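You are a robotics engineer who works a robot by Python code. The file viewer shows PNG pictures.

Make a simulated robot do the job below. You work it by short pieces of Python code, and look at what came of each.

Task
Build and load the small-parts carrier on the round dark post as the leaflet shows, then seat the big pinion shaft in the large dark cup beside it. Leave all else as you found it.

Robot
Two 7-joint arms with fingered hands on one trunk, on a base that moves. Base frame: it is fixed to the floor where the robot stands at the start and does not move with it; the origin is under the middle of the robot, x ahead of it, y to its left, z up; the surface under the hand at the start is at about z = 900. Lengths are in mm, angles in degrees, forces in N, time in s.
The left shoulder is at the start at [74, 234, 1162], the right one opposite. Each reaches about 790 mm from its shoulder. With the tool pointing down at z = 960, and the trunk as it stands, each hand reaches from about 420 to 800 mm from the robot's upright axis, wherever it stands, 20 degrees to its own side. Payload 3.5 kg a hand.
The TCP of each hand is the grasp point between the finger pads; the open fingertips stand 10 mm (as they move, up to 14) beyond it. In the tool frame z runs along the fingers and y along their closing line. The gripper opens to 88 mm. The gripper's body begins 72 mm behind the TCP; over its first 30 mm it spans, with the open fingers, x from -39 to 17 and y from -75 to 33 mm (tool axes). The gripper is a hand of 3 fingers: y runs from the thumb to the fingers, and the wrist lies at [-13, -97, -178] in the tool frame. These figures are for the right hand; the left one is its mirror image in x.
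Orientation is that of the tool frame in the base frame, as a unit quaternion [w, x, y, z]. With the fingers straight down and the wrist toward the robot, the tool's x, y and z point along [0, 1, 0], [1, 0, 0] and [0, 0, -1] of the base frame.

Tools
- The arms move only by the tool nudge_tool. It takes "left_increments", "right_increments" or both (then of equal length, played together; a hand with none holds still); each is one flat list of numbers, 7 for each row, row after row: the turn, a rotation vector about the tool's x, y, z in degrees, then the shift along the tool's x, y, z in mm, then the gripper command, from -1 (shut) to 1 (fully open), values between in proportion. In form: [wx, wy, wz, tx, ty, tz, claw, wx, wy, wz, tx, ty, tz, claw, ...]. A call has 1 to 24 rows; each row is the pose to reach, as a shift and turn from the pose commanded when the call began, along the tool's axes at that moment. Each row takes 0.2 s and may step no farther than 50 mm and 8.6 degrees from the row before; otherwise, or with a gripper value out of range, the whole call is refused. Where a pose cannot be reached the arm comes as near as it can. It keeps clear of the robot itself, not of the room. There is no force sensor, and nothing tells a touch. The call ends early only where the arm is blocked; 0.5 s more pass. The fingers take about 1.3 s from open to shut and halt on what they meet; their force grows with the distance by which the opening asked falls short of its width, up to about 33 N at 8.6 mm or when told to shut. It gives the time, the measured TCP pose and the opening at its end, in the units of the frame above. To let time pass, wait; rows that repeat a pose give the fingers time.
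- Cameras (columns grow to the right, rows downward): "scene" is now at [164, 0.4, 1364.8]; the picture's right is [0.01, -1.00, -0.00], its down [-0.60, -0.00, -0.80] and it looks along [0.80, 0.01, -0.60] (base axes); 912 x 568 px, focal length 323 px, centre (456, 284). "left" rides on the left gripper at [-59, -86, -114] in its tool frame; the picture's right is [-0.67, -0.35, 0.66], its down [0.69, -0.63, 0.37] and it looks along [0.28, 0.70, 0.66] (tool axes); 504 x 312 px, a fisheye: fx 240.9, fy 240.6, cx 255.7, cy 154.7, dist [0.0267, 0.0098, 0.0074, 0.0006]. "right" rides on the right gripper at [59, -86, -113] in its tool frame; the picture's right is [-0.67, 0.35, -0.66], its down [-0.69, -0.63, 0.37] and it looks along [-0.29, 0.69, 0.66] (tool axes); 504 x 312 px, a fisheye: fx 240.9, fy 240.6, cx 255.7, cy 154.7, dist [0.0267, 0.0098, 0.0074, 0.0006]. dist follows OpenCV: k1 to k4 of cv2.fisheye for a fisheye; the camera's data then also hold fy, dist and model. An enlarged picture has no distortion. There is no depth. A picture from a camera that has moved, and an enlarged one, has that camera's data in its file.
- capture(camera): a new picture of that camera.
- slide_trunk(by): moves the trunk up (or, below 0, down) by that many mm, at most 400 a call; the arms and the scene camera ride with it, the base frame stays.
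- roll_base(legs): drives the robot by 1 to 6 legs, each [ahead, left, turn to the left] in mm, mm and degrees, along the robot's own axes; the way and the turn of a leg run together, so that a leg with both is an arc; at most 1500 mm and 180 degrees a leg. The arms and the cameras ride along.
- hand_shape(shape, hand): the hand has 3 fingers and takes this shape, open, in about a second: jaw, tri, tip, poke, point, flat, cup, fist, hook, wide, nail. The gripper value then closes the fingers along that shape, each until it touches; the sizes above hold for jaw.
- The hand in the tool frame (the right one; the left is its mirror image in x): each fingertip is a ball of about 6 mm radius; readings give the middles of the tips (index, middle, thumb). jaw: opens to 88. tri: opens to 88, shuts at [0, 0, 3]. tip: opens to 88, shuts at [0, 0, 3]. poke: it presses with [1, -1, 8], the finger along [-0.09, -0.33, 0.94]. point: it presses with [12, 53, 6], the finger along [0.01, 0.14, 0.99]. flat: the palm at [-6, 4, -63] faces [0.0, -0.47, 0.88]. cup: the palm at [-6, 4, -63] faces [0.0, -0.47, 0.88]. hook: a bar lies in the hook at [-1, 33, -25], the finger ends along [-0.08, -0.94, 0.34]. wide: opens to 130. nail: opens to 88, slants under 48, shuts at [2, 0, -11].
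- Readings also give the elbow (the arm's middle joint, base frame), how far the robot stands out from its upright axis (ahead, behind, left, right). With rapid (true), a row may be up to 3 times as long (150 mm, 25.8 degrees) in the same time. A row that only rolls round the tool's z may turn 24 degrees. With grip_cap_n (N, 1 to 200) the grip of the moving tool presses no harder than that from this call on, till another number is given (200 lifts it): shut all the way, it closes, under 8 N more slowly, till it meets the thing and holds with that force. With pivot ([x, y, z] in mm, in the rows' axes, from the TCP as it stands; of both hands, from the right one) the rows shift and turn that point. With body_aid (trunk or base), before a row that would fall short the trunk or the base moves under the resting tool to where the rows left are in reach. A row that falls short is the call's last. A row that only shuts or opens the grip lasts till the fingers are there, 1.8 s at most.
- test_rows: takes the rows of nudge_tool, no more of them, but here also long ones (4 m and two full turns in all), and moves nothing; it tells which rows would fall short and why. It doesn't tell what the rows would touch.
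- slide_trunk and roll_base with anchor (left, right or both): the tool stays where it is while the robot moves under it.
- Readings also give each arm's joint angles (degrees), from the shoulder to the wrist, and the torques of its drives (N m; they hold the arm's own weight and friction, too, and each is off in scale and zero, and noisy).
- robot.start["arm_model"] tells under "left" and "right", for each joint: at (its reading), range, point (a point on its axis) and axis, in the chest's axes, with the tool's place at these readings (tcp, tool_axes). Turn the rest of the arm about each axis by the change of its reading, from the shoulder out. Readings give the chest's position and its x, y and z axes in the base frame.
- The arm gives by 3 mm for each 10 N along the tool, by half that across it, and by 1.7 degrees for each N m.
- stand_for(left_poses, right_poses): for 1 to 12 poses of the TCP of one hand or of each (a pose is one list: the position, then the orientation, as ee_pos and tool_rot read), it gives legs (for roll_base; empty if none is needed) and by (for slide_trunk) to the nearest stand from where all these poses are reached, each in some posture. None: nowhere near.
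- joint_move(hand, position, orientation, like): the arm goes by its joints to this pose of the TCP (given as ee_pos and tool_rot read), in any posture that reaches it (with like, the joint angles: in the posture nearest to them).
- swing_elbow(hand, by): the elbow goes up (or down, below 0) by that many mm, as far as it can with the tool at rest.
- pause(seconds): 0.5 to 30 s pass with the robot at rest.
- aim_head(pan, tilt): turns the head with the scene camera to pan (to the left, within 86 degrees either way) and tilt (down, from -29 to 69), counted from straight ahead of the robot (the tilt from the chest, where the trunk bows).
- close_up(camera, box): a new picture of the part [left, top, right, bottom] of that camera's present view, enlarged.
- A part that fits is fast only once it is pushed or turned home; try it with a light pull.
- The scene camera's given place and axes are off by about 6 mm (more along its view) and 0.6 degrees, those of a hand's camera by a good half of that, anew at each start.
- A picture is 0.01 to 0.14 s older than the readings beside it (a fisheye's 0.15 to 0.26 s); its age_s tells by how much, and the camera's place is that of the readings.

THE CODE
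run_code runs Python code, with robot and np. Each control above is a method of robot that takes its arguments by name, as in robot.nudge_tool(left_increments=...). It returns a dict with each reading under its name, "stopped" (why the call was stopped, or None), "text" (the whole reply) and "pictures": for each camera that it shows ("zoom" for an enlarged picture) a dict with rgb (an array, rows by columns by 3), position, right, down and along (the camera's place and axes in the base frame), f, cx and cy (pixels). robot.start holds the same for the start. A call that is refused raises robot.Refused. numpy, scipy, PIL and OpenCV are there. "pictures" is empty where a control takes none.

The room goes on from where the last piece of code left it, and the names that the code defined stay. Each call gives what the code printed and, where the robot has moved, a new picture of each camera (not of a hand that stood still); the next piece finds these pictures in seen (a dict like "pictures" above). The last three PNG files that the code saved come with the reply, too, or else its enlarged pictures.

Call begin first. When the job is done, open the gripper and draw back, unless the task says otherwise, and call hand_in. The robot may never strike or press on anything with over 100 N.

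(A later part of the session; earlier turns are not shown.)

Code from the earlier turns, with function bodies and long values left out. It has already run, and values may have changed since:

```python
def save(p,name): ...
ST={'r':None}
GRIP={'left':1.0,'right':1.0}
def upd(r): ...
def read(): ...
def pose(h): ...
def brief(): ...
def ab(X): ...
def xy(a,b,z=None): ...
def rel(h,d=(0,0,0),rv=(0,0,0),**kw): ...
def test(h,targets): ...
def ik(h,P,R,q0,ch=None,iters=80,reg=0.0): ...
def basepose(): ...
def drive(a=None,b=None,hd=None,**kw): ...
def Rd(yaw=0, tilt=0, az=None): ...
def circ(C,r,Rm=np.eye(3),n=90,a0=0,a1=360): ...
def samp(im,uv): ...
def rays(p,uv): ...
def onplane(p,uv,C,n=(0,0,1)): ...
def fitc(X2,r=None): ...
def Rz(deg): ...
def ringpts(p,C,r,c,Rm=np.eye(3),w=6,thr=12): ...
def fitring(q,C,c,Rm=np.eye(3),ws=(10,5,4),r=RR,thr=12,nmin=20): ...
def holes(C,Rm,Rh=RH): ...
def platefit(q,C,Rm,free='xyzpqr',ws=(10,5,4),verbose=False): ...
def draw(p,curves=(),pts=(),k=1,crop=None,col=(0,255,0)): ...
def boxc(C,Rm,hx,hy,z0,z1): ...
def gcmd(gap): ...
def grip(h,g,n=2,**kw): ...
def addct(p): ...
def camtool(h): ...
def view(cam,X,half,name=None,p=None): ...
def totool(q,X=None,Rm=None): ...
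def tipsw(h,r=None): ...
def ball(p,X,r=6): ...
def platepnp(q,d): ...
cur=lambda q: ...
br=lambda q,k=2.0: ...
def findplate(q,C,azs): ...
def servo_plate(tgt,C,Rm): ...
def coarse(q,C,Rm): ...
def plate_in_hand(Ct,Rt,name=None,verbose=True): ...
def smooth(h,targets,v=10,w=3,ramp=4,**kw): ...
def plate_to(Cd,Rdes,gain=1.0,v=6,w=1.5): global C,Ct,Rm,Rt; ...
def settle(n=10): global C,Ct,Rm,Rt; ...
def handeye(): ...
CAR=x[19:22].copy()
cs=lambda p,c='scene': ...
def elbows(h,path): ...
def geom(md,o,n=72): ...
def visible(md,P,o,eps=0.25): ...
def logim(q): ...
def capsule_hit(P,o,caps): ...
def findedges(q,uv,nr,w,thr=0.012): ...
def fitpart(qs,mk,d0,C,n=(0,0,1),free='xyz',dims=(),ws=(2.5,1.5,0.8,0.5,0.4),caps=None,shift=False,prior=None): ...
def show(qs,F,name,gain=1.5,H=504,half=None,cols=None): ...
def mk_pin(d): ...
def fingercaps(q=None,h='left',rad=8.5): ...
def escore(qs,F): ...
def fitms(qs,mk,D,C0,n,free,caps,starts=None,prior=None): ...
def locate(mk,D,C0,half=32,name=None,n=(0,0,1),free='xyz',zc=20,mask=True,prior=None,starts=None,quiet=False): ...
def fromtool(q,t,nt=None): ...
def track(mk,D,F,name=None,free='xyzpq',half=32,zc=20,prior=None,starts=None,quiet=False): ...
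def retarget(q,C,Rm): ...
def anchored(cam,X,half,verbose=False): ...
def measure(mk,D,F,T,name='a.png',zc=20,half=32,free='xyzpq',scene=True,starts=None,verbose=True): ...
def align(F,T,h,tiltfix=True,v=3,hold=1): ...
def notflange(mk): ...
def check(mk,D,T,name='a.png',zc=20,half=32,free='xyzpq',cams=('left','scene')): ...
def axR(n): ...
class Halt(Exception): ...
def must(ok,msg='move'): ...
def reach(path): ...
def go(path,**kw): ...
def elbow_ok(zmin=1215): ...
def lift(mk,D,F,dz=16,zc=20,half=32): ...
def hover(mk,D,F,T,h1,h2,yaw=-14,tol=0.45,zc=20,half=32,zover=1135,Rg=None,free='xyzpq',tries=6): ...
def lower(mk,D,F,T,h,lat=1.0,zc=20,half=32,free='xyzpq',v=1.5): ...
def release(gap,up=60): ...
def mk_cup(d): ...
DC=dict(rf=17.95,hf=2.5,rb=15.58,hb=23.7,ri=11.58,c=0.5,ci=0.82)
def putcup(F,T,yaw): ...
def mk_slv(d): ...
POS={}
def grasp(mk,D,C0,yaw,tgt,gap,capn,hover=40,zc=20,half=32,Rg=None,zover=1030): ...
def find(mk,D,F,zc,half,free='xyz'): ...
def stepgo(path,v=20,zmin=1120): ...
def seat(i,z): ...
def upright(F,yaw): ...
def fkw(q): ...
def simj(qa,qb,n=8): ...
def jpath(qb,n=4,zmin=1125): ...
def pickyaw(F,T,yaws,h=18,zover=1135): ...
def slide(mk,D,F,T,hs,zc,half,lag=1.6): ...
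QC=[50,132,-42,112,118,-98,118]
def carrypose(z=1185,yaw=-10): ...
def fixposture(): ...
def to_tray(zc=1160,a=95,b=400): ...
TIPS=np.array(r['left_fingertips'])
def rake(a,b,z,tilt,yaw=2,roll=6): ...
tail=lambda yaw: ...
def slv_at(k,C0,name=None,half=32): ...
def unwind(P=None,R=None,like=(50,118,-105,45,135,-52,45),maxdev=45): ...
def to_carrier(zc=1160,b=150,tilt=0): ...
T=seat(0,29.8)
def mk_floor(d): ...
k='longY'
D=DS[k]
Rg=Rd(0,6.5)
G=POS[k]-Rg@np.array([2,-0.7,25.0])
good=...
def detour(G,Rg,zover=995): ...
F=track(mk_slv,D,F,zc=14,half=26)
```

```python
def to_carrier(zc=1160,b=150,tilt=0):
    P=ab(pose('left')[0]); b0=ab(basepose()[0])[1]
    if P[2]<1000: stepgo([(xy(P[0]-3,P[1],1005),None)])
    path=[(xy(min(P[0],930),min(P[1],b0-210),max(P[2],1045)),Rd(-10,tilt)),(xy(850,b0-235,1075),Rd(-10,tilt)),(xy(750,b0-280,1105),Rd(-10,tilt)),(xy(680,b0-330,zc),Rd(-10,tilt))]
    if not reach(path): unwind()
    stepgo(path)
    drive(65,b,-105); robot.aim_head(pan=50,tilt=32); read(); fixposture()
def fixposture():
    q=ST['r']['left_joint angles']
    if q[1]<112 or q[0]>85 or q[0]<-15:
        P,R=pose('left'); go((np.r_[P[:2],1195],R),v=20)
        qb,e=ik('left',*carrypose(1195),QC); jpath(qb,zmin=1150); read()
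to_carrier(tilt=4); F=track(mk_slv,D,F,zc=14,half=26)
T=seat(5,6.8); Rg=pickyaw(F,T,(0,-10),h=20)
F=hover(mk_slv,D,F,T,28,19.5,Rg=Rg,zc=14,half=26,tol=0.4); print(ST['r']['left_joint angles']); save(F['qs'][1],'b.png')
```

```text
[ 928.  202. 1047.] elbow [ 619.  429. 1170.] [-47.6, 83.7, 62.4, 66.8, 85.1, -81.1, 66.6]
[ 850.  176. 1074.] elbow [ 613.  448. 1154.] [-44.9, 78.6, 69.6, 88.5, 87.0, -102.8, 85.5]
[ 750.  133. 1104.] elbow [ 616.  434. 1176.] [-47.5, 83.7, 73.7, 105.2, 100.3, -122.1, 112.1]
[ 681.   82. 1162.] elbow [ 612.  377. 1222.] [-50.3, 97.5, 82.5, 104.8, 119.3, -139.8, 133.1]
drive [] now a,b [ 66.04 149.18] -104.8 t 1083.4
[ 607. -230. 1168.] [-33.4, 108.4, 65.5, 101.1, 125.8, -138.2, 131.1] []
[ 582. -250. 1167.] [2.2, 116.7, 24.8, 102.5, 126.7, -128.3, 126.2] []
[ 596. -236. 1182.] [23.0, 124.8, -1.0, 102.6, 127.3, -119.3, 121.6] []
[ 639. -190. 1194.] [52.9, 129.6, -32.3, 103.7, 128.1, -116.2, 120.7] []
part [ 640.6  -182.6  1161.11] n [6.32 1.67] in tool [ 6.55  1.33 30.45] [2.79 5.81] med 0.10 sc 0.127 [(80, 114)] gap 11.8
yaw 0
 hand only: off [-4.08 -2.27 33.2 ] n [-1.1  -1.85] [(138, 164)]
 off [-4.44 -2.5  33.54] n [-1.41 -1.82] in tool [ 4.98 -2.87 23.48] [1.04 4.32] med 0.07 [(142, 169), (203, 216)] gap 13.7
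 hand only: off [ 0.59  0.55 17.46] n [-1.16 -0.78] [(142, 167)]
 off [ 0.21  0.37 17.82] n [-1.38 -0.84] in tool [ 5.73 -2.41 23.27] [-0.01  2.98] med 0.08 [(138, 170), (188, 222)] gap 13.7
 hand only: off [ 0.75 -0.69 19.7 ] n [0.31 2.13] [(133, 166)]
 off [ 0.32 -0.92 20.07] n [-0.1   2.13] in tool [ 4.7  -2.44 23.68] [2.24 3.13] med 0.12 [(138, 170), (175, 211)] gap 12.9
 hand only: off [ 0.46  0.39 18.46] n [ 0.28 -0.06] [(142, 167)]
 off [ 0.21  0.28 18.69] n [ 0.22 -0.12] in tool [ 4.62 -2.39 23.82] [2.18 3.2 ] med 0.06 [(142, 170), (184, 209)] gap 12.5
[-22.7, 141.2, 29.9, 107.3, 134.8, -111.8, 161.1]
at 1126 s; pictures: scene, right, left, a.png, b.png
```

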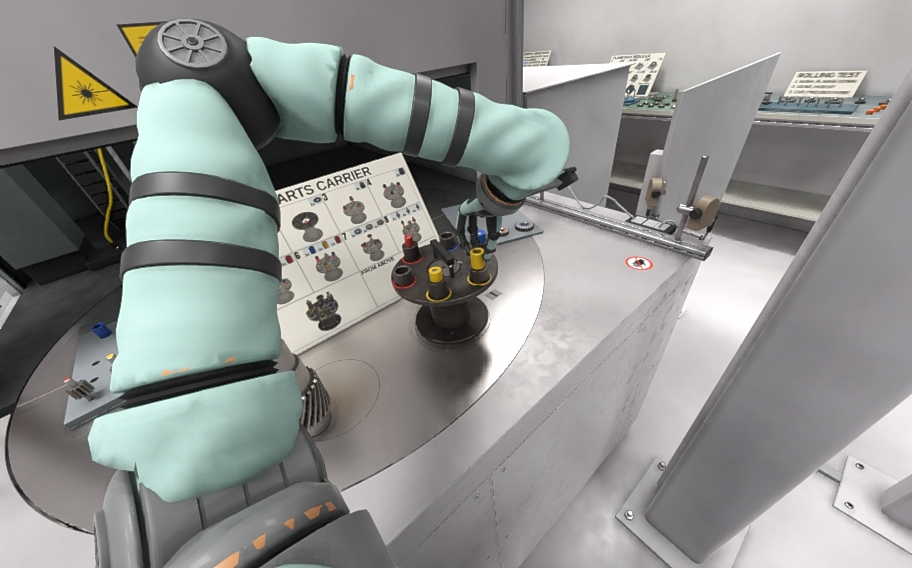

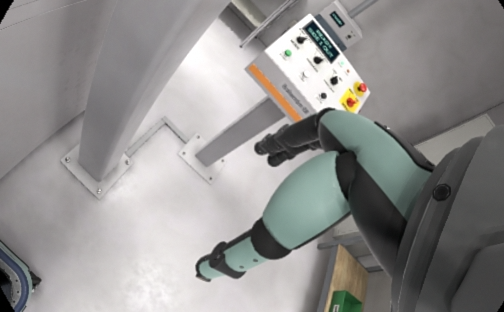

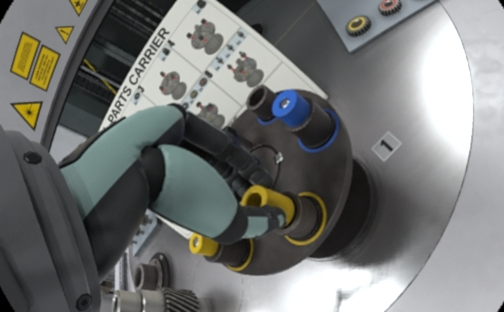

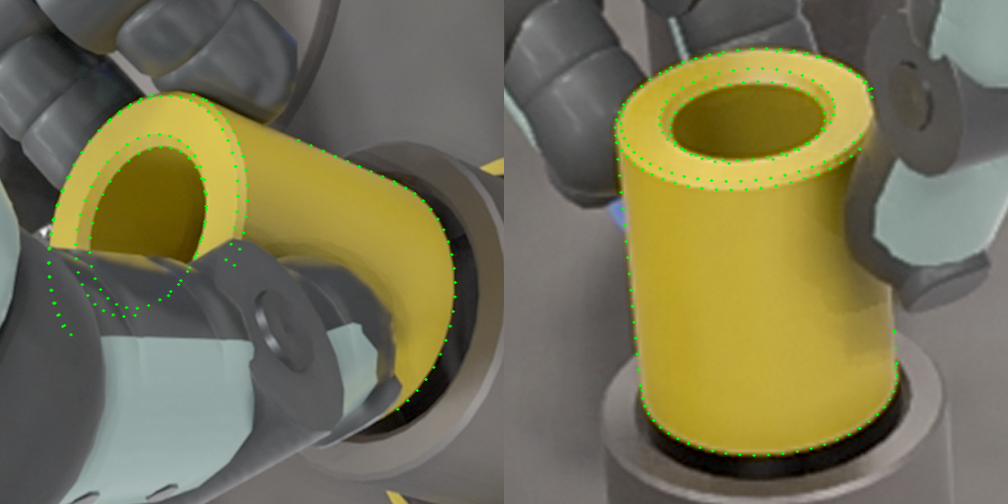

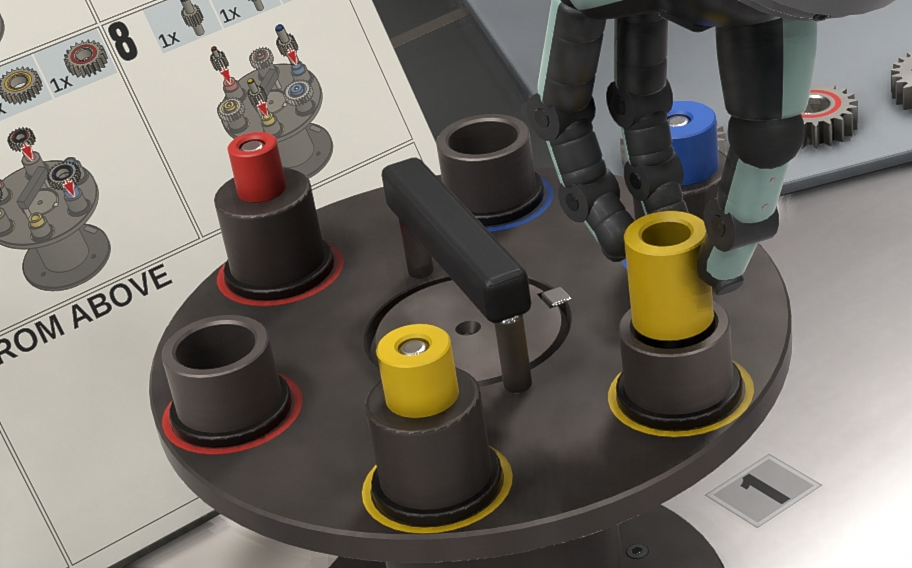

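```python
import inspect
brief()
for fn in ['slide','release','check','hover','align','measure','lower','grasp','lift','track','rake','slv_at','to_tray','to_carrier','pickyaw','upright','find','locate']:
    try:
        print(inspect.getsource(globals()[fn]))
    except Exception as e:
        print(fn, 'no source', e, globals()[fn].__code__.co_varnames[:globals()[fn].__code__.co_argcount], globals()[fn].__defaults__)
```

```text
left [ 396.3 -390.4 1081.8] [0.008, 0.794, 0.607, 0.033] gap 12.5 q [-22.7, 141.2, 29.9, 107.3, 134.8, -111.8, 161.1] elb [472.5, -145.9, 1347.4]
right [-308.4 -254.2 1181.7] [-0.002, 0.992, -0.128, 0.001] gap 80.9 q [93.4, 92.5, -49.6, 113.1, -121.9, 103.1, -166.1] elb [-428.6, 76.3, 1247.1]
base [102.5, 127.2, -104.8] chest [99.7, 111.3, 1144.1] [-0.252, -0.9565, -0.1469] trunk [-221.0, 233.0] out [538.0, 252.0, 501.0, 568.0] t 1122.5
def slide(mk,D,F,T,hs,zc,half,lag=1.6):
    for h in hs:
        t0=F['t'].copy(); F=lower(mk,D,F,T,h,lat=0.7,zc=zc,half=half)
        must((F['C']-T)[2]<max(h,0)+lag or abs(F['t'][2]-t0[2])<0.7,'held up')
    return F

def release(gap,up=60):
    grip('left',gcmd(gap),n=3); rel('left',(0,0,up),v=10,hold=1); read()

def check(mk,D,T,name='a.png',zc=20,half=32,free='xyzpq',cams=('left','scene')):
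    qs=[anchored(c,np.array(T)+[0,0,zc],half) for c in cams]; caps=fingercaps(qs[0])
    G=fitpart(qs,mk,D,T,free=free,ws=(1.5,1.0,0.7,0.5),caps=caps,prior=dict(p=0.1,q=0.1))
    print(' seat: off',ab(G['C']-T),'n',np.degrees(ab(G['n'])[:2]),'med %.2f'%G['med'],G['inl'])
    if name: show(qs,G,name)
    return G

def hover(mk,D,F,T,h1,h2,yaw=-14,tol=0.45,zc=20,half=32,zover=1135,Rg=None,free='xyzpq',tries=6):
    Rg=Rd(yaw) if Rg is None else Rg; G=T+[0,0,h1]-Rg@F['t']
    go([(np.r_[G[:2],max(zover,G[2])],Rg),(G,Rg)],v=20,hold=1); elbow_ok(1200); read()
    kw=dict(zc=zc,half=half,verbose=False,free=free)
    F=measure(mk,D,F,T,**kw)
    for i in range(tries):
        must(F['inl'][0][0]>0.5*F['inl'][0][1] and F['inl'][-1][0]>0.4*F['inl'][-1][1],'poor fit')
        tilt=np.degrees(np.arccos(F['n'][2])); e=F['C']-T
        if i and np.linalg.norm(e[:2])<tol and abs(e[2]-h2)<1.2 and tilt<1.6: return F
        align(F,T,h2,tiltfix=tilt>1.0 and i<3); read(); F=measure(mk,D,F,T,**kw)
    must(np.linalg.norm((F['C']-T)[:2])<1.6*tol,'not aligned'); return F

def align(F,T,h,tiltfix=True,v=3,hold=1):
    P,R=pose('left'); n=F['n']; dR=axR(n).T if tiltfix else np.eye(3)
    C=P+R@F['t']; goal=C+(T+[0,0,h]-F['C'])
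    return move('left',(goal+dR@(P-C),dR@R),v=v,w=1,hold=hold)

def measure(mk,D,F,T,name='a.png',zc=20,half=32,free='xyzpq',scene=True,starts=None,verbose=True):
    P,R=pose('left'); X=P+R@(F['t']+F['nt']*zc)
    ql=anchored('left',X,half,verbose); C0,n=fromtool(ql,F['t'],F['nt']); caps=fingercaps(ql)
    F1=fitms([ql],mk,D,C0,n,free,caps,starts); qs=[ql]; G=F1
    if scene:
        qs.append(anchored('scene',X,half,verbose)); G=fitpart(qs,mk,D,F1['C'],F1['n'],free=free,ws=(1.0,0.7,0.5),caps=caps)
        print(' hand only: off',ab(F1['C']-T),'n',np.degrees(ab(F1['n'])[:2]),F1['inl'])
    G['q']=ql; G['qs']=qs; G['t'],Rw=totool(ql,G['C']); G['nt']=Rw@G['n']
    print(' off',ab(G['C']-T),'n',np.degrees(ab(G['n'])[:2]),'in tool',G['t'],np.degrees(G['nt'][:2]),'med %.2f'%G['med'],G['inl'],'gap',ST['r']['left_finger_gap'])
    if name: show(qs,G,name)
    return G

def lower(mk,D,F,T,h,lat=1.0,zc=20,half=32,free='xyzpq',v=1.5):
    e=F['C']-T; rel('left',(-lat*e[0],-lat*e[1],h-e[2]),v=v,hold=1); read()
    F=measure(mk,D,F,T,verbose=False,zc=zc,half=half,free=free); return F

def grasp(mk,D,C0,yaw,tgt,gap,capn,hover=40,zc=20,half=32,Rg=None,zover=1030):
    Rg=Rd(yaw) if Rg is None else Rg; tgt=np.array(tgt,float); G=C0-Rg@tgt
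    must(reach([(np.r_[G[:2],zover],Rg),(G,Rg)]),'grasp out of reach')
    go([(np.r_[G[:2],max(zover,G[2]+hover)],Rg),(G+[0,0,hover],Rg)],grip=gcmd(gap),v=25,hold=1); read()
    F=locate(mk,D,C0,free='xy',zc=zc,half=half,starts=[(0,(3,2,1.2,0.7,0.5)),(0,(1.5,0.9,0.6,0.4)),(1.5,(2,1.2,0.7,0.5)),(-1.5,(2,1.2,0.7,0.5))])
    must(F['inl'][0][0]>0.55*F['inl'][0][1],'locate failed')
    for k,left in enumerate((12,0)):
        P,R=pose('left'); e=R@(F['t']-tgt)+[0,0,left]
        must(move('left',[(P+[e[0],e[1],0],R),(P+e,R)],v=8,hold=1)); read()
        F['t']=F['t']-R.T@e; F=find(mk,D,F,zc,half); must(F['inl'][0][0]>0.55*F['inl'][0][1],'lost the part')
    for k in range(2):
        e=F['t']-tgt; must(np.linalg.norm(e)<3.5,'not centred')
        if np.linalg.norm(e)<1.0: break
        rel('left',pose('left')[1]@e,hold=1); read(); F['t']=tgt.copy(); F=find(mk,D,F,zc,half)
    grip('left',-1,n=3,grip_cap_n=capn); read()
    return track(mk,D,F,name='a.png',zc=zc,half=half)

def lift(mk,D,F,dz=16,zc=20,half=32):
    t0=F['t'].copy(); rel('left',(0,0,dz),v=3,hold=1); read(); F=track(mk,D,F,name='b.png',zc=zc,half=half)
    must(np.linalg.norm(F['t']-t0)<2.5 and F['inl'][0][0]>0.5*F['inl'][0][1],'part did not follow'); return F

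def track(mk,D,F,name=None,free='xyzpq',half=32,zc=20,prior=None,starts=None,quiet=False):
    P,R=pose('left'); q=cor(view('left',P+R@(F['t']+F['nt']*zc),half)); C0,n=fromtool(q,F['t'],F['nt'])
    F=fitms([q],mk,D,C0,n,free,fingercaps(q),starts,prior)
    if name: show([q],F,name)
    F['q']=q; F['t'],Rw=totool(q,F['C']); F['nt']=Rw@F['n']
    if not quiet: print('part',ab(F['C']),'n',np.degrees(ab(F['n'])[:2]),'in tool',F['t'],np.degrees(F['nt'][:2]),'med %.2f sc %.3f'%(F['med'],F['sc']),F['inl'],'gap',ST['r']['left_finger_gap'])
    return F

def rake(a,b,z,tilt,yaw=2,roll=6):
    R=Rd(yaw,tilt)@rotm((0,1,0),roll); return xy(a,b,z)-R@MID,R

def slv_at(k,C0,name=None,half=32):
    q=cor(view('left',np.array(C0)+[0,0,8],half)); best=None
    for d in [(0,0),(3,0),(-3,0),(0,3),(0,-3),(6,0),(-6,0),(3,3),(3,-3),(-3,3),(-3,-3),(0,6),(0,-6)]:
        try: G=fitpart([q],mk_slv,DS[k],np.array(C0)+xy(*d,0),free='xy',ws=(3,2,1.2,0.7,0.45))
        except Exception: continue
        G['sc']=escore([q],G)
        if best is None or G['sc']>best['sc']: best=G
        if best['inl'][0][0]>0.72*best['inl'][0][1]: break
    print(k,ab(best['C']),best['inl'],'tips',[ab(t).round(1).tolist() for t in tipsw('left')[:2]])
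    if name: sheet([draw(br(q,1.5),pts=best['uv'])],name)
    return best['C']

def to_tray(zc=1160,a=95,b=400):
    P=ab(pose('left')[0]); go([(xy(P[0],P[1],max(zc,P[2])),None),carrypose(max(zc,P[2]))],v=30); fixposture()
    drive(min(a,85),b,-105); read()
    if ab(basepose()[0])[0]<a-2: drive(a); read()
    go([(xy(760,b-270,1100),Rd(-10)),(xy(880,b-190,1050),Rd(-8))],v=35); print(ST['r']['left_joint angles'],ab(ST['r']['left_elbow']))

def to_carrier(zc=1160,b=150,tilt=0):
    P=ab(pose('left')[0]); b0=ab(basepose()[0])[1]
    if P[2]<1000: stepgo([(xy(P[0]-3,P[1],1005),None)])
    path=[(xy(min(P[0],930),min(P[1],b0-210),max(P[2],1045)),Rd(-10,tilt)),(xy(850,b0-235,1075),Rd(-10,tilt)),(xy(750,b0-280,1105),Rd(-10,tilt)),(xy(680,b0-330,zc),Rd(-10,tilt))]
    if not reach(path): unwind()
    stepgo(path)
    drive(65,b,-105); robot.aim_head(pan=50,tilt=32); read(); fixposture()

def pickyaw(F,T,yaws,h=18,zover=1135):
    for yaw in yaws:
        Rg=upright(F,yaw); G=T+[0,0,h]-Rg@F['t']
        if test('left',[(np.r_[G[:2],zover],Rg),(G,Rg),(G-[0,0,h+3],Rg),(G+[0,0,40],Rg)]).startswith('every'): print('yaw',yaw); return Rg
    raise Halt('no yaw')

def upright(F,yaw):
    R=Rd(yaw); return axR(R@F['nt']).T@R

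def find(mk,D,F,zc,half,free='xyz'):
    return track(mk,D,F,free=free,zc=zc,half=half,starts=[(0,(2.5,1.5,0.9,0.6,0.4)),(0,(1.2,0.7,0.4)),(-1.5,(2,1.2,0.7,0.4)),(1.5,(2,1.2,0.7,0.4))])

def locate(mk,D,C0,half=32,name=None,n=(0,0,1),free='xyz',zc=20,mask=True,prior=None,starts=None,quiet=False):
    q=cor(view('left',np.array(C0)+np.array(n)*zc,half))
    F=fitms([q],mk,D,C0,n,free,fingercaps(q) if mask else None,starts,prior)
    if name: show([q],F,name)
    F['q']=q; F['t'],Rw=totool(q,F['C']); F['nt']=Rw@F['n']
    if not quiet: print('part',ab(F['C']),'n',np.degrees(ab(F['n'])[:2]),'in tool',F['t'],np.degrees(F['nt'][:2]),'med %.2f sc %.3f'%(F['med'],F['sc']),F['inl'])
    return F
at 1126 s; pictures: none, as the robot has not moved
```

```python
F=slide(mk_slv,D,F,T,(14,8,3.5),14,26)
```

```text
hand only: off [ 1.99  0.79 13.55] n [-0.07 -1.36] [(123, 154)]
 off [ 1.97  0.87 13.5 ] n [ 0.13 -1.47] in tool [ 5.96 -1.08 25.21] [0.83 3.13] med 0.09 [(122, 154), (45, 199)] gap 12.6
 hand only: off [6.6  3.74 3.04] n [-3.47 -1.91] [(76, 117)]
 off [6.63 3.75 3.04] n [-3.53 -1.93] in tool [ 8.85  4.64 30.09] [ 0.39 -0.52] med 0.09 [(74, 117), (41, 182)] gap 12.6
 hand only: off [1.49 0.62 6.21] n [-5.16 -4.51] [(92, 129)]
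 off [1.45 0.49 6.29] n [-5.34 -4.33] in tool [ 8.79  3.5  27.37] [-1.99 -2.36] med 0.09 [(94, 128), (43, 194)] gap 12.4
Traceback (most recent call last):
  File "code115", line 2, in <module>
    F=slide(mk_slv,D,F,T,(14,8,3.5),14,26)
  File "code95", line 5, in slide
    must((F['C']-T)[2]<max(h,0)+lag or abs(F['t'][2]-t0[2])<0.7,'held up')
    ~~~~^^^^^^^^^^^^^^^^^^^^^^^^^^^^^^^^^^^^^^^^^^^^^^^^^^^^^^^^^^^^^^^^^^
  File "code72", line 7, in must
    if not ok: raise Halt(msg)
               ^^^^^^^^^^^^^^^
Halt: held up
at 1148 s; pictures: scene, left, a.png
```

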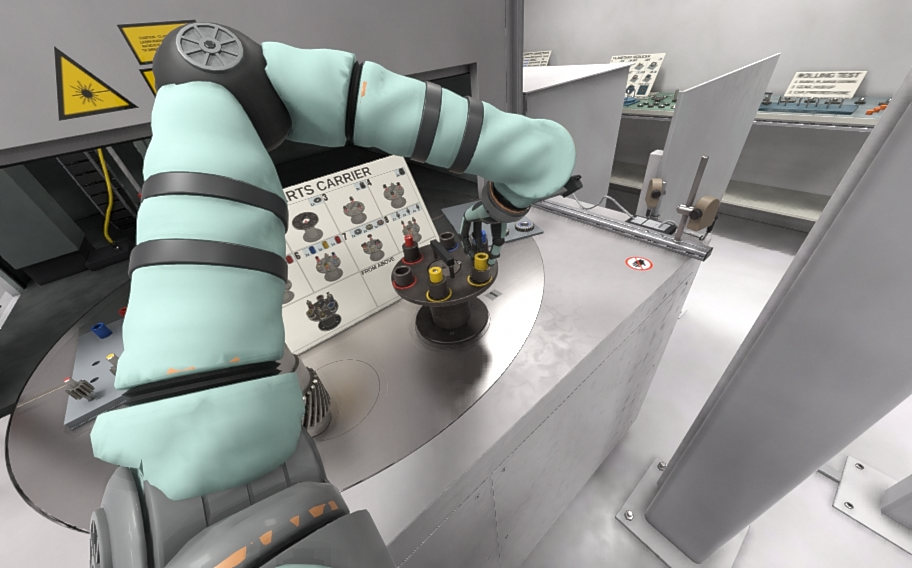

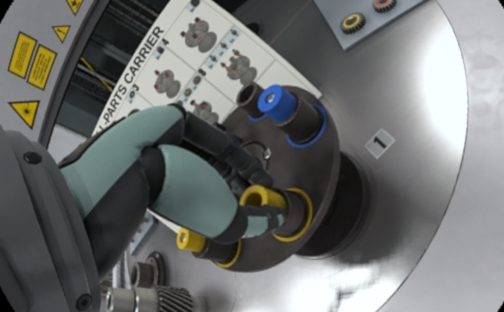

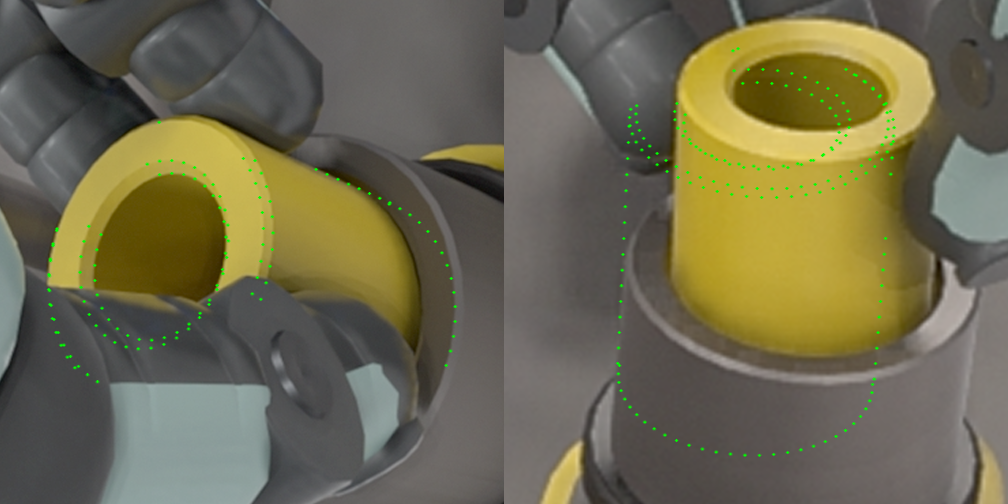

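```python
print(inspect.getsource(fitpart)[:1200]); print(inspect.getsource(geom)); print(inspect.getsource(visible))
def mk_slvtop(d):
    m=mk_slv(d); m['circ']=m['circ'][1:]; m['sil']=[(d['rb'],d['hb']-d.get('vis',10),d['hb']-1.5)]; return m
def multifit(qs,mk,D,Cs,n=(0,0,1),free='xyzpq',caps=None,ws=(2,1.2,0.7,0.5),prior=None):
    out=[]
    for C in Cs:
        try: G=fitpart(qs,mk,D,C,n,free=free,ws=ws,caps=caps,prior=prior)
        except Exception as e: continue
        G['sc']=escore(qs,G); out.append(G)
    return max(out,key=lambda G:G['sc'])
read()
qs=[anchored(c,T+[0,0,28],26) for c in ('left','scene')]
G=multifit(qs,mk_slvtop,dict(D,vis=14),[T+xy(x,y,h) for h in (6,9,12,15) for x,y in [(0,0),(-2,-1)]],caps=fingercaps(qs[0]))
print(ab(G['C']-T),np.degrees(ab(G['n'])[:2]),G['inl'],G['med'],'top',ab(G['C']+G['n']*28.2-T)); show(qs,G,'a.png')
print(totool(qs[0],G['C'])[0])
```

```text
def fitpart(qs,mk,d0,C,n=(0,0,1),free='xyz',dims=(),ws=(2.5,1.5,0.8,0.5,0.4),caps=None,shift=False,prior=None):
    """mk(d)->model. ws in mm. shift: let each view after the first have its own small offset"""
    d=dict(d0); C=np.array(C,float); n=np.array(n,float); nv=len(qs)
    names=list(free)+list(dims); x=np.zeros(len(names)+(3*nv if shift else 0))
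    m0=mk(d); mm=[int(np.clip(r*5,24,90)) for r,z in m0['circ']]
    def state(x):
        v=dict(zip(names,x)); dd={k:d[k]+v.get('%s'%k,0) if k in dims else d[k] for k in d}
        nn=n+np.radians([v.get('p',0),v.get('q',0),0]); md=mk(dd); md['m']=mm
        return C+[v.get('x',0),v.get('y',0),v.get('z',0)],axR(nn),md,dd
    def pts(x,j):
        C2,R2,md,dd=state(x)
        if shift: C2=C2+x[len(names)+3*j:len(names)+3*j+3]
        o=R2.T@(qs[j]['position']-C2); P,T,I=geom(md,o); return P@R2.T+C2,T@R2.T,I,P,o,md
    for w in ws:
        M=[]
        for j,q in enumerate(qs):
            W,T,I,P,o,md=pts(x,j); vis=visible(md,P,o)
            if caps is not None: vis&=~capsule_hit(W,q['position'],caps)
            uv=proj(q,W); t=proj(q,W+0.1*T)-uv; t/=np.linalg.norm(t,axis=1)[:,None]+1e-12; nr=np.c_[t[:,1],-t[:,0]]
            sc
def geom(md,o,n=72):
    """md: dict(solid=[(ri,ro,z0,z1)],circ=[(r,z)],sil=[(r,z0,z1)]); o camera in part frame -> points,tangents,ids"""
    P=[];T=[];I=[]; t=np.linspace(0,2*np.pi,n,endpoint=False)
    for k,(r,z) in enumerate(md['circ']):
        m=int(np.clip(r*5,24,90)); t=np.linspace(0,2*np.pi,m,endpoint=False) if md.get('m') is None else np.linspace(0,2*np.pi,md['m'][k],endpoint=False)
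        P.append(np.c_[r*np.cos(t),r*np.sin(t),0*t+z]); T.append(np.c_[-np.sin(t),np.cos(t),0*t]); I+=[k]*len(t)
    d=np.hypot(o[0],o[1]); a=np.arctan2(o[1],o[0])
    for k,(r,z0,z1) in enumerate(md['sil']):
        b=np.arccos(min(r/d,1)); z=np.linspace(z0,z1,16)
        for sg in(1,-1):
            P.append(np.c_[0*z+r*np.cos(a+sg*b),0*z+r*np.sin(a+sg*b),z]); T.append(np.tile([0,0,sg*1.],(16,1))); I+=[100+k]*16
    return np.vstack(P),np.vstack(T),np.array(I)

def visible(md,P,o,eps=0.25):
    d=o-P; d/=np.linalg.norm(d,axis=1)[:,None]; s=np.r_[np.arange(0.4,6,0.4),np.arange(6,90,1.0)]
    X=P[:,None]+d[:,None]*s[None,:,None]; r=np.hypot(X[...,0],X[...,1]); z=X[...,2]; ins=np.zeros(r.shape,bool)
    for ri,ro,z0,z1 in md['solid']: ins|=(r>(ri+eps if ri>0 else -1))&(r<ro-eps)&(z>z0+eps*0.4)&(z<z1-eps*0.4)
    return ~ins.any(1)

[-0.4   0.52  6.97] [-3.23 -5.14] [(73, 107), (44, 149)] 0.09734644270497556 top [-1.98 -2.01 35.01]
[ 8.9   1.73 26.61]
at 1153 s; pictures: scene, a.png
```

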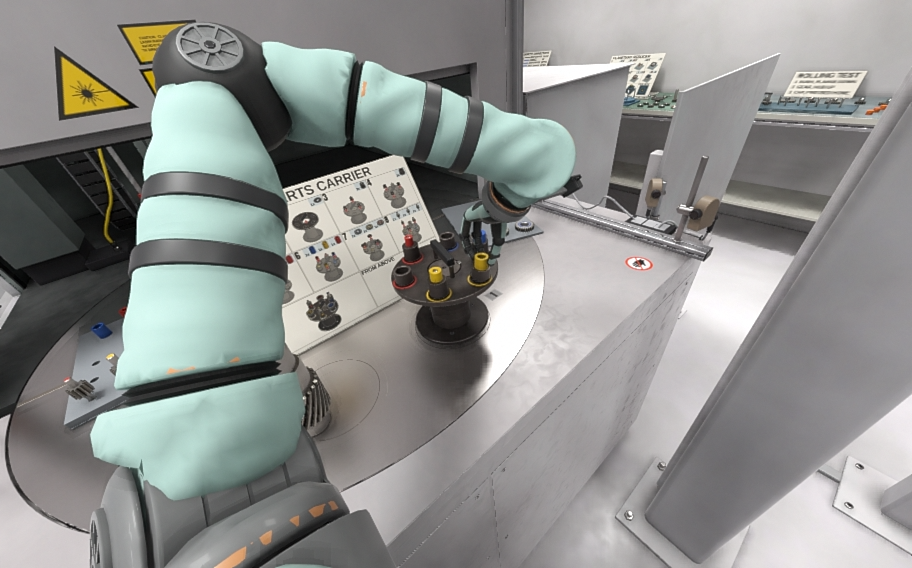

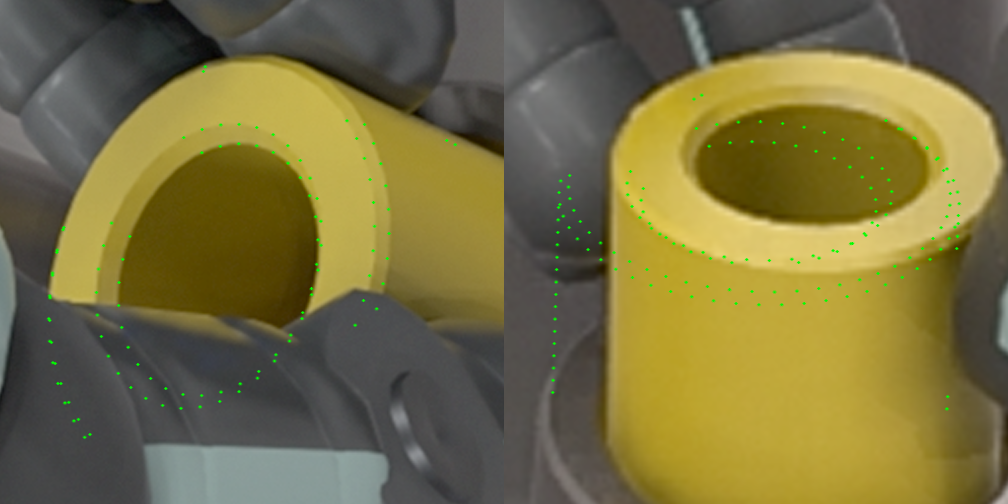

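```python
def rayfit(qs,mk,D,G,ztop,ds=(-12,-9,-6,-3,0,3,6),**kw):
    top=G['C']+G['n']*ztop; u=top-qs[0]['position']; u/=np.linalg.norm(u)
    return multifit(qs,mk,D,[top+u*d-np.array([0,0,ztop]) for d in ds],**kw)
G2=rayfit(qs,mk_slvtop,dict(D,vis=14),G,28.2,caps=fingercaps(qs[0]))
G=G2
print(ab(G['C']-T),np.degrees(ab(G['n'])[:2]),G['inl'],G['med'],'top',ab(G['C']+G['n']*28.2-T)); show(qs,G,'a.png')
print(totool(qs[0],G['C'])[0])
Gc=fitpart(qs,mk_cup,DC,seat(5,0),free='xyz',ws=(1.0,0.7,0.5),caps=fingercaps(qs[0])); print(ab(Gc['C']-seat(5,0)),Gc['inl']); show(qs,Gc,'b.png')
```

```text
[-3.03 -2.06  9.7 ] [-3.44 -3.44] [(106, 137), (154, 178)] 0.052230566070010066 top [-4.72 -3.75 37.8 ]
[ 6.44 -0.76 23.64]
[ 0.17 -0.18 -0.46] [(68, 169), (96, 334)]
at 1153 s; pictures: a.png, b.png
```

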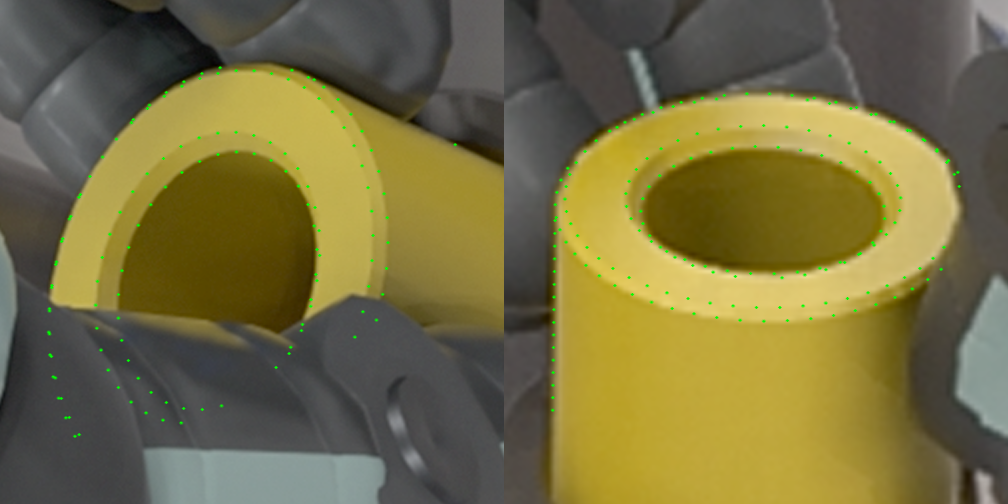

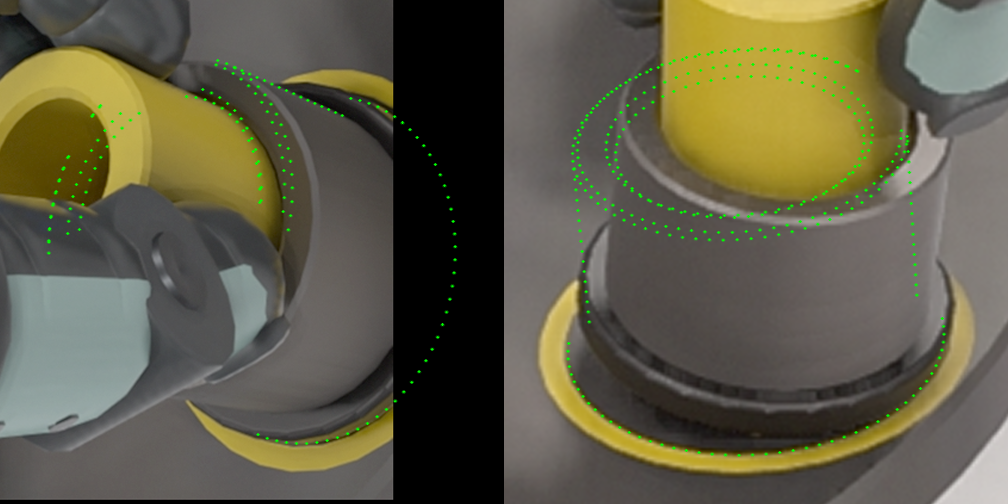

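```python
def meas2(D,T,G0,name='a.png',vis=14,cup=None,ds=(-3,0,3)):
    qs=[anchored(c,T+[0,0,16],30) for c in ('left','scene')]; caps=fingercaps(qs[0])
    C0,n=fromtool(qs[0],G0['t'],G0['nt'])
    G=rayfit(qs,mk_slvtop,dict(D,vis=vis),dict(C=C0,n=n),D['hb'],ds=ds,caps=caps)
    G['t'],Rw=totool(qs[0],G['C']); G['nt']=Rw@G['n']; G['qs']=qs
    print('off',ab(G['C']-T),'n',np.degrees(ab(G['n'])[:2]),G['inl'],'med %.2f'%G['med'],'top',ab(G['C']+G['n']*D['hb']-T),'in tool',G['t'])
    if name: show(qs,G,name,half=170)
    return G
G['t'],Rw=totool(qs[0],G['C']); G['nt']=Rw@G['n']
rel('left',xy(2.2,1.7,0),v=1,hold=1); read(); G=meas2(D,T,G,'a.png')
rel('left',xy(1.8,1.4,0),v=1,hold=1); read(); G=meas2(D,T,G,'b.png')
```

```text
off [-2.48 -0.9  10.71] n [-2.18 -1.33] [(111, 130), (150, 178)] med 0.06 top [-3.55 -1.55 38.88] in tool [ 5.76 -1.09 23.34]
off [-0.48  0.23  9.42] n [-2.01 -0.2 ] [(112, 130), (155, 179)] med 0.06 top [-1.47  0.13 37.6 ] in tool [ 5.28 -1.2  23.34]
at 1166 s; pictures: scene, left, a.png, b.png
```

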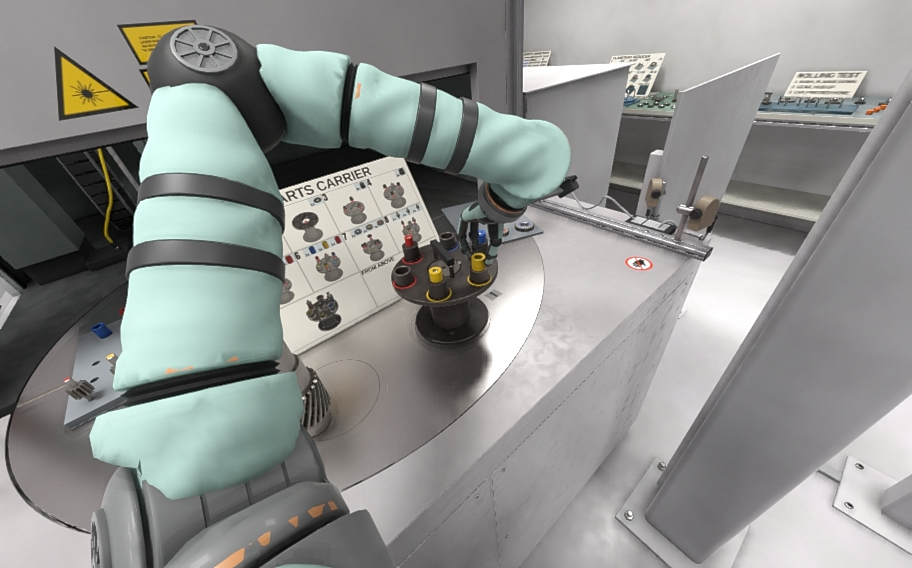

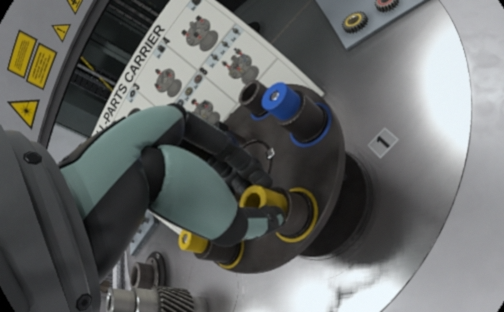

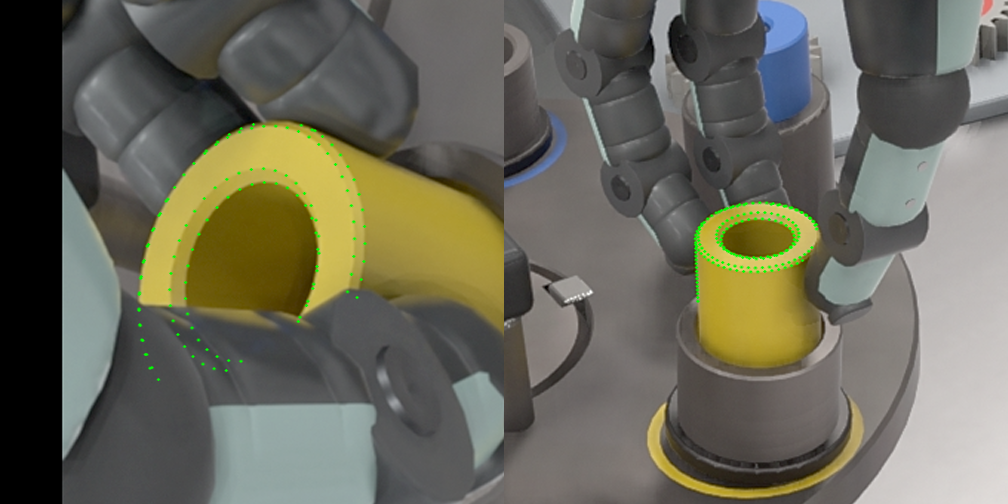

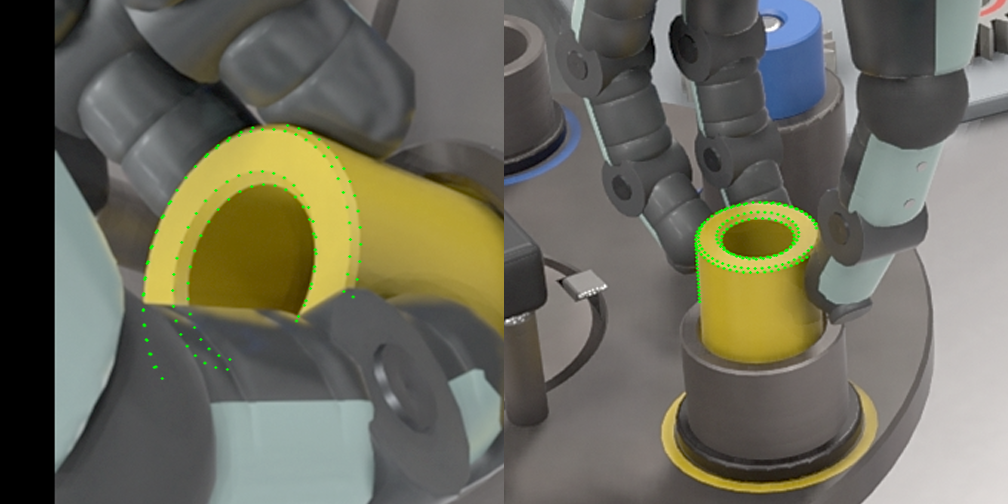

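```python
def low2(D,T,G,h,zg=20,lat=0.8,name='a.png',maxlat=1.5):
    e=G['C']+G['n']*zg*0.6-T; d=-lat*e[:2]; n_=np.linalg.norm(d)
    if n_>maxlat: d*=maxlat/n_
    rel('left',(d[0],d[1],h-(G['C']-T)[2]),v=1.5,hold=1); read(); return meas2(D,T,G,name)
G=low2(D,T,G,6.5)
G=low2(D,T,G,3.5,name='b.png')
```

```text
off [0.65 0.36 6.89] n [-1.63 -0.89] [(112, 131), (155, 178)] med 0.06 top [-0.15 -0.08 35.07] in tool [ 5.63 -1.38 23.38]
off [0.19 0.44 3.98] n [-1.74 -0.43] [(107, 129), (151, 177)] med 0.06 top [-0.67  0.23 32.17] in tool [ 5.45 -1.31 23.42]
at 1180 s; pictures: scene, left, a.png, b.png
```

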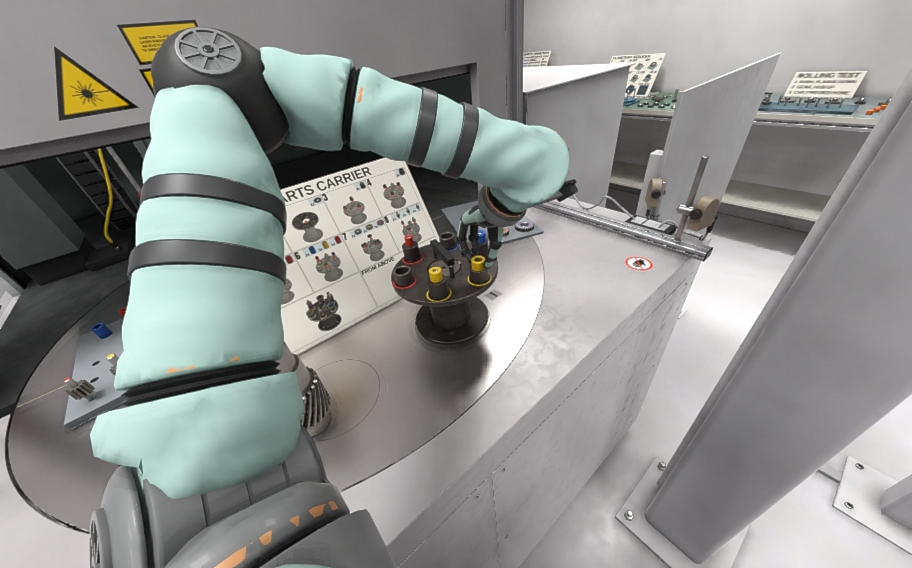

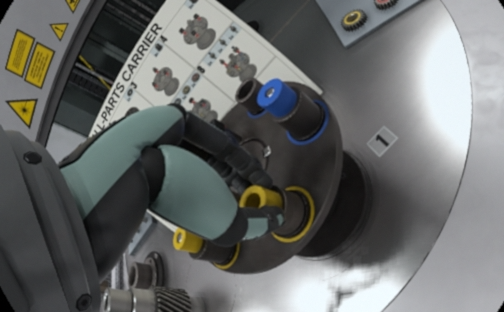

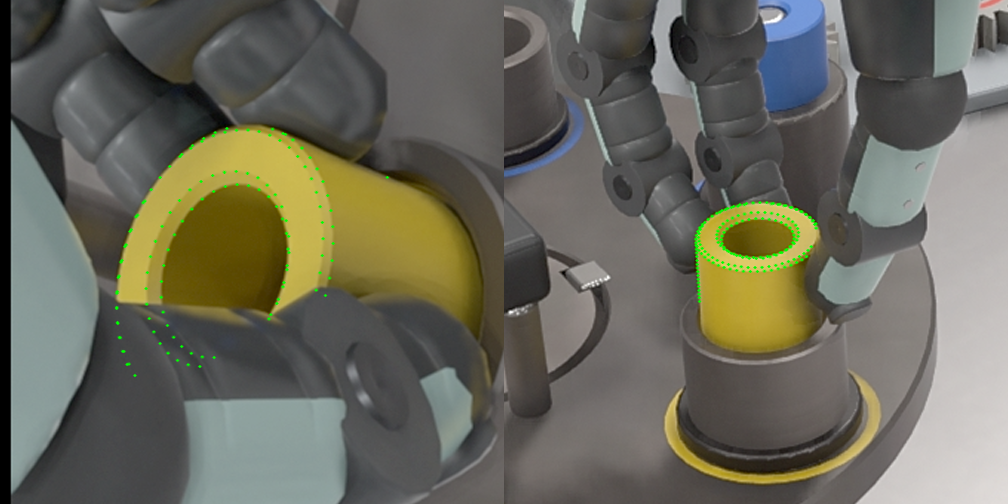

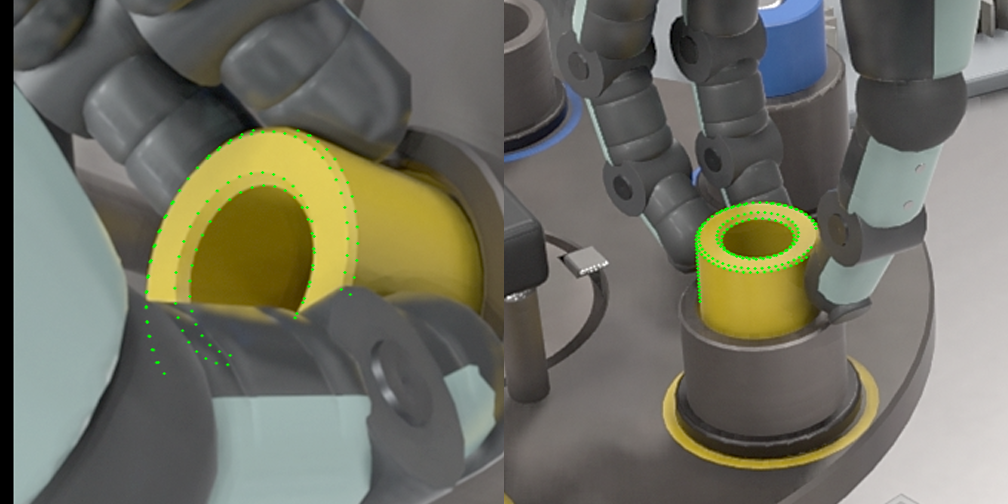

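```python
release(32,45)
def chk2(D,T,i,name='a.png'):
    qs=[anchored(c,T+[0,0,12],32) for c in ('left','scene')]; caps=fingercaps(qs[0])
    G=multifit(qs,mk_slvtop,dict(D,vis=9),[T+[0,0,h] for h in (-4,-2,0,2,4)],caps=caps,ws=(1.5,1,0.7,0.5),prior=dict(p=0.1,q=0.1))
    print('sleeve off',ab(G['C']-T),np.degrees(ab(G['n'])[:2]),G['inl'],'top',(G['C']-CAR)[2]+D['hb'])
    Gc=fitpart(qs,mk_cup,DC,seat(i,0),free='xyzpq',ws=(1.0,0.7,0.5),caps=caps,prior=dict(p=0.1,q=0.1)); print('cup off',ab(Gc['C']-seat(i,0)),np.degrees(ab(Gc['n'])[:2]),Gc['inl'])
    show(qs,[G,Gc],name); return G
G=chk2(D,T,5)
```

```text
sleeve off [ 0.26  0.02 -1.02] [0.26 0.42] [(168, 184), (179, 212)] top 33.98039305699851
cup off [0.15 0.12 0.08] [ 0.45 -0.15] [(224, 334), (212, 351)]
at 1189 s; pictures: scene, left, a.png
```

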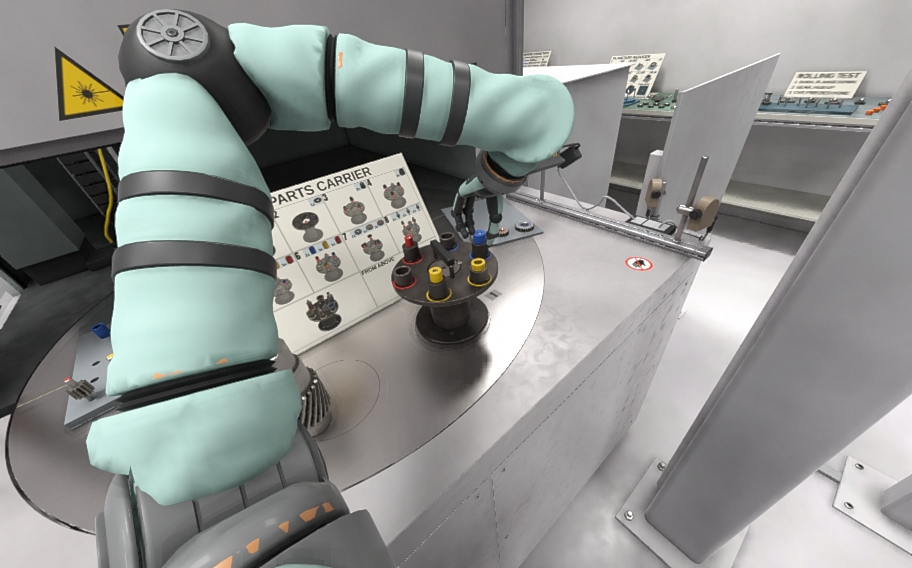

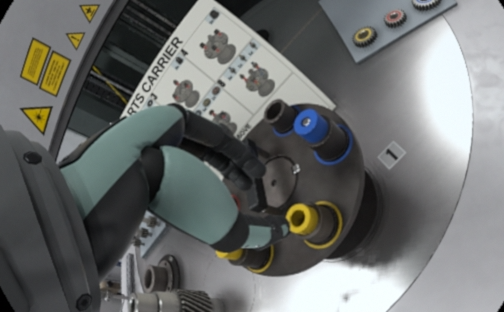

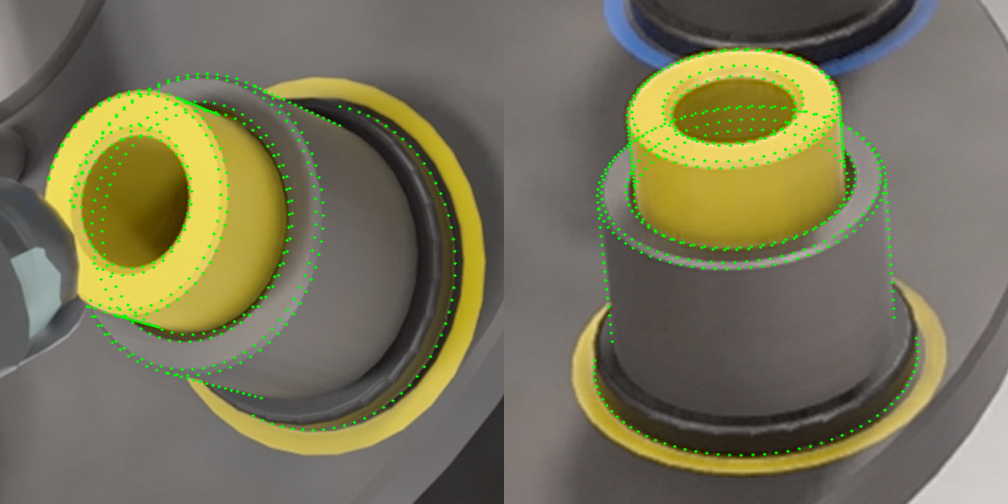

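```python
to_tray(a=88,b=465)
upd(robot.slide_trunk(by=-60.,anchor='left'))
upd(robot.hand_shape(shape='cup',hand='left')); GRIP['left']=1.0; grip('left',-0.4,n=3); r=read(); brief()
print(np.array(r['left_fingertips']),TIPS)
k='longB'; sa,sb,_=ab(POS[k]); YW=8
path=[rake(1040,sb-12,1015,5,YW),rake(1070,sb-2,990,5,YW),rake(sa+22,sb-2,966,12,YW)]
print(test('left',path+[rake(sa+22,sb-2,934,13,YW),rake(1060,sb-2,934,3,YW),rake(1020,sb-2,934,0,YW)]))
for args in [(sa+22,sb-2,934,13,YW),(1020,sb-2,934,0,YW)]:
    P,R=rake(*args); print('tips',[ab(P+R@t).round(1).tolist() for t in TIPS],'wrist',ab(P+R@[13,-97,-178]).round(),'cam',ab(P+R@[-59,-86,-114]).round(),'body',ab(P+R@[0,-75,-90]).round())
```

```text
drive [] now a,b [ 83.03 462.86] -104.9 t 1197.7
drive [] now a,b [ 87.29 466.28] -104.9 t 1199.6
[75.4, 137.6, -95.5, 84.6, 104.9, -60.4, 70.1] [ 580.88  499.25 1276.3 ]
left [ 921.7   37.7 1049.4] [-0.002, 0.835, 0.551, 0.001] gap 17.6 q [78.4, 143.0, -86.9, 80.8, 113.2, -70.1, 63.8] elb [674.5, 324.1, 1223.9]
right [-203.8   44.9 1123. ] [-0.002, 0.992, -0.129, 0.001] gap 80.9 q [94.1, 96.5, -43.7, 116.9, -121.0, 105.5, -165.9] elb [-328.9, 365.6, 1185.2]
base [204.9, 427.8, -104.9] chest [198.1, 388.9, 1083.3] [-0.2504, -0.9424, -0.2219] trunk [-162.0, 293.0] out [538.0, 250.0, 868.0, 572.0] t 1209.9
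[[-14.2  62.8  -7.3]
 [  9.   71.3  -1.6]
 [-44.7  33.6 -28.4]] [[-12.9  63.3  -5.7]
 [  7.3  70.3  -1.1]
 [-45.4  33.6 -28.8]]
every row is in reach
left fingertips at the last pose, as now bent (base frame): [[1066.0, 49.0, 936.0], [1077.0, 70.0, 932.0], [1033.0, 20.0, 955.0]]
tips [[1092.1, 324.2, 934.4], [1096.5, 345.6, 933.6], [1063.9, 285.2, 946.8]] wrist [ 898.  305. 1068.] cam [ 933.  244. 1001.] body [939. 307. 986.]
tips [[1018.0, 324.2, 935.2], [1022.0, 345.6, 932.8], [993.4, 285.7, 954.8]] wrist [ 858.  310. 1109.] cam [ 878.  247. 1038.] body [ 880.  309. 1020.]
at 1211 s; pictures: scene, right, left
```

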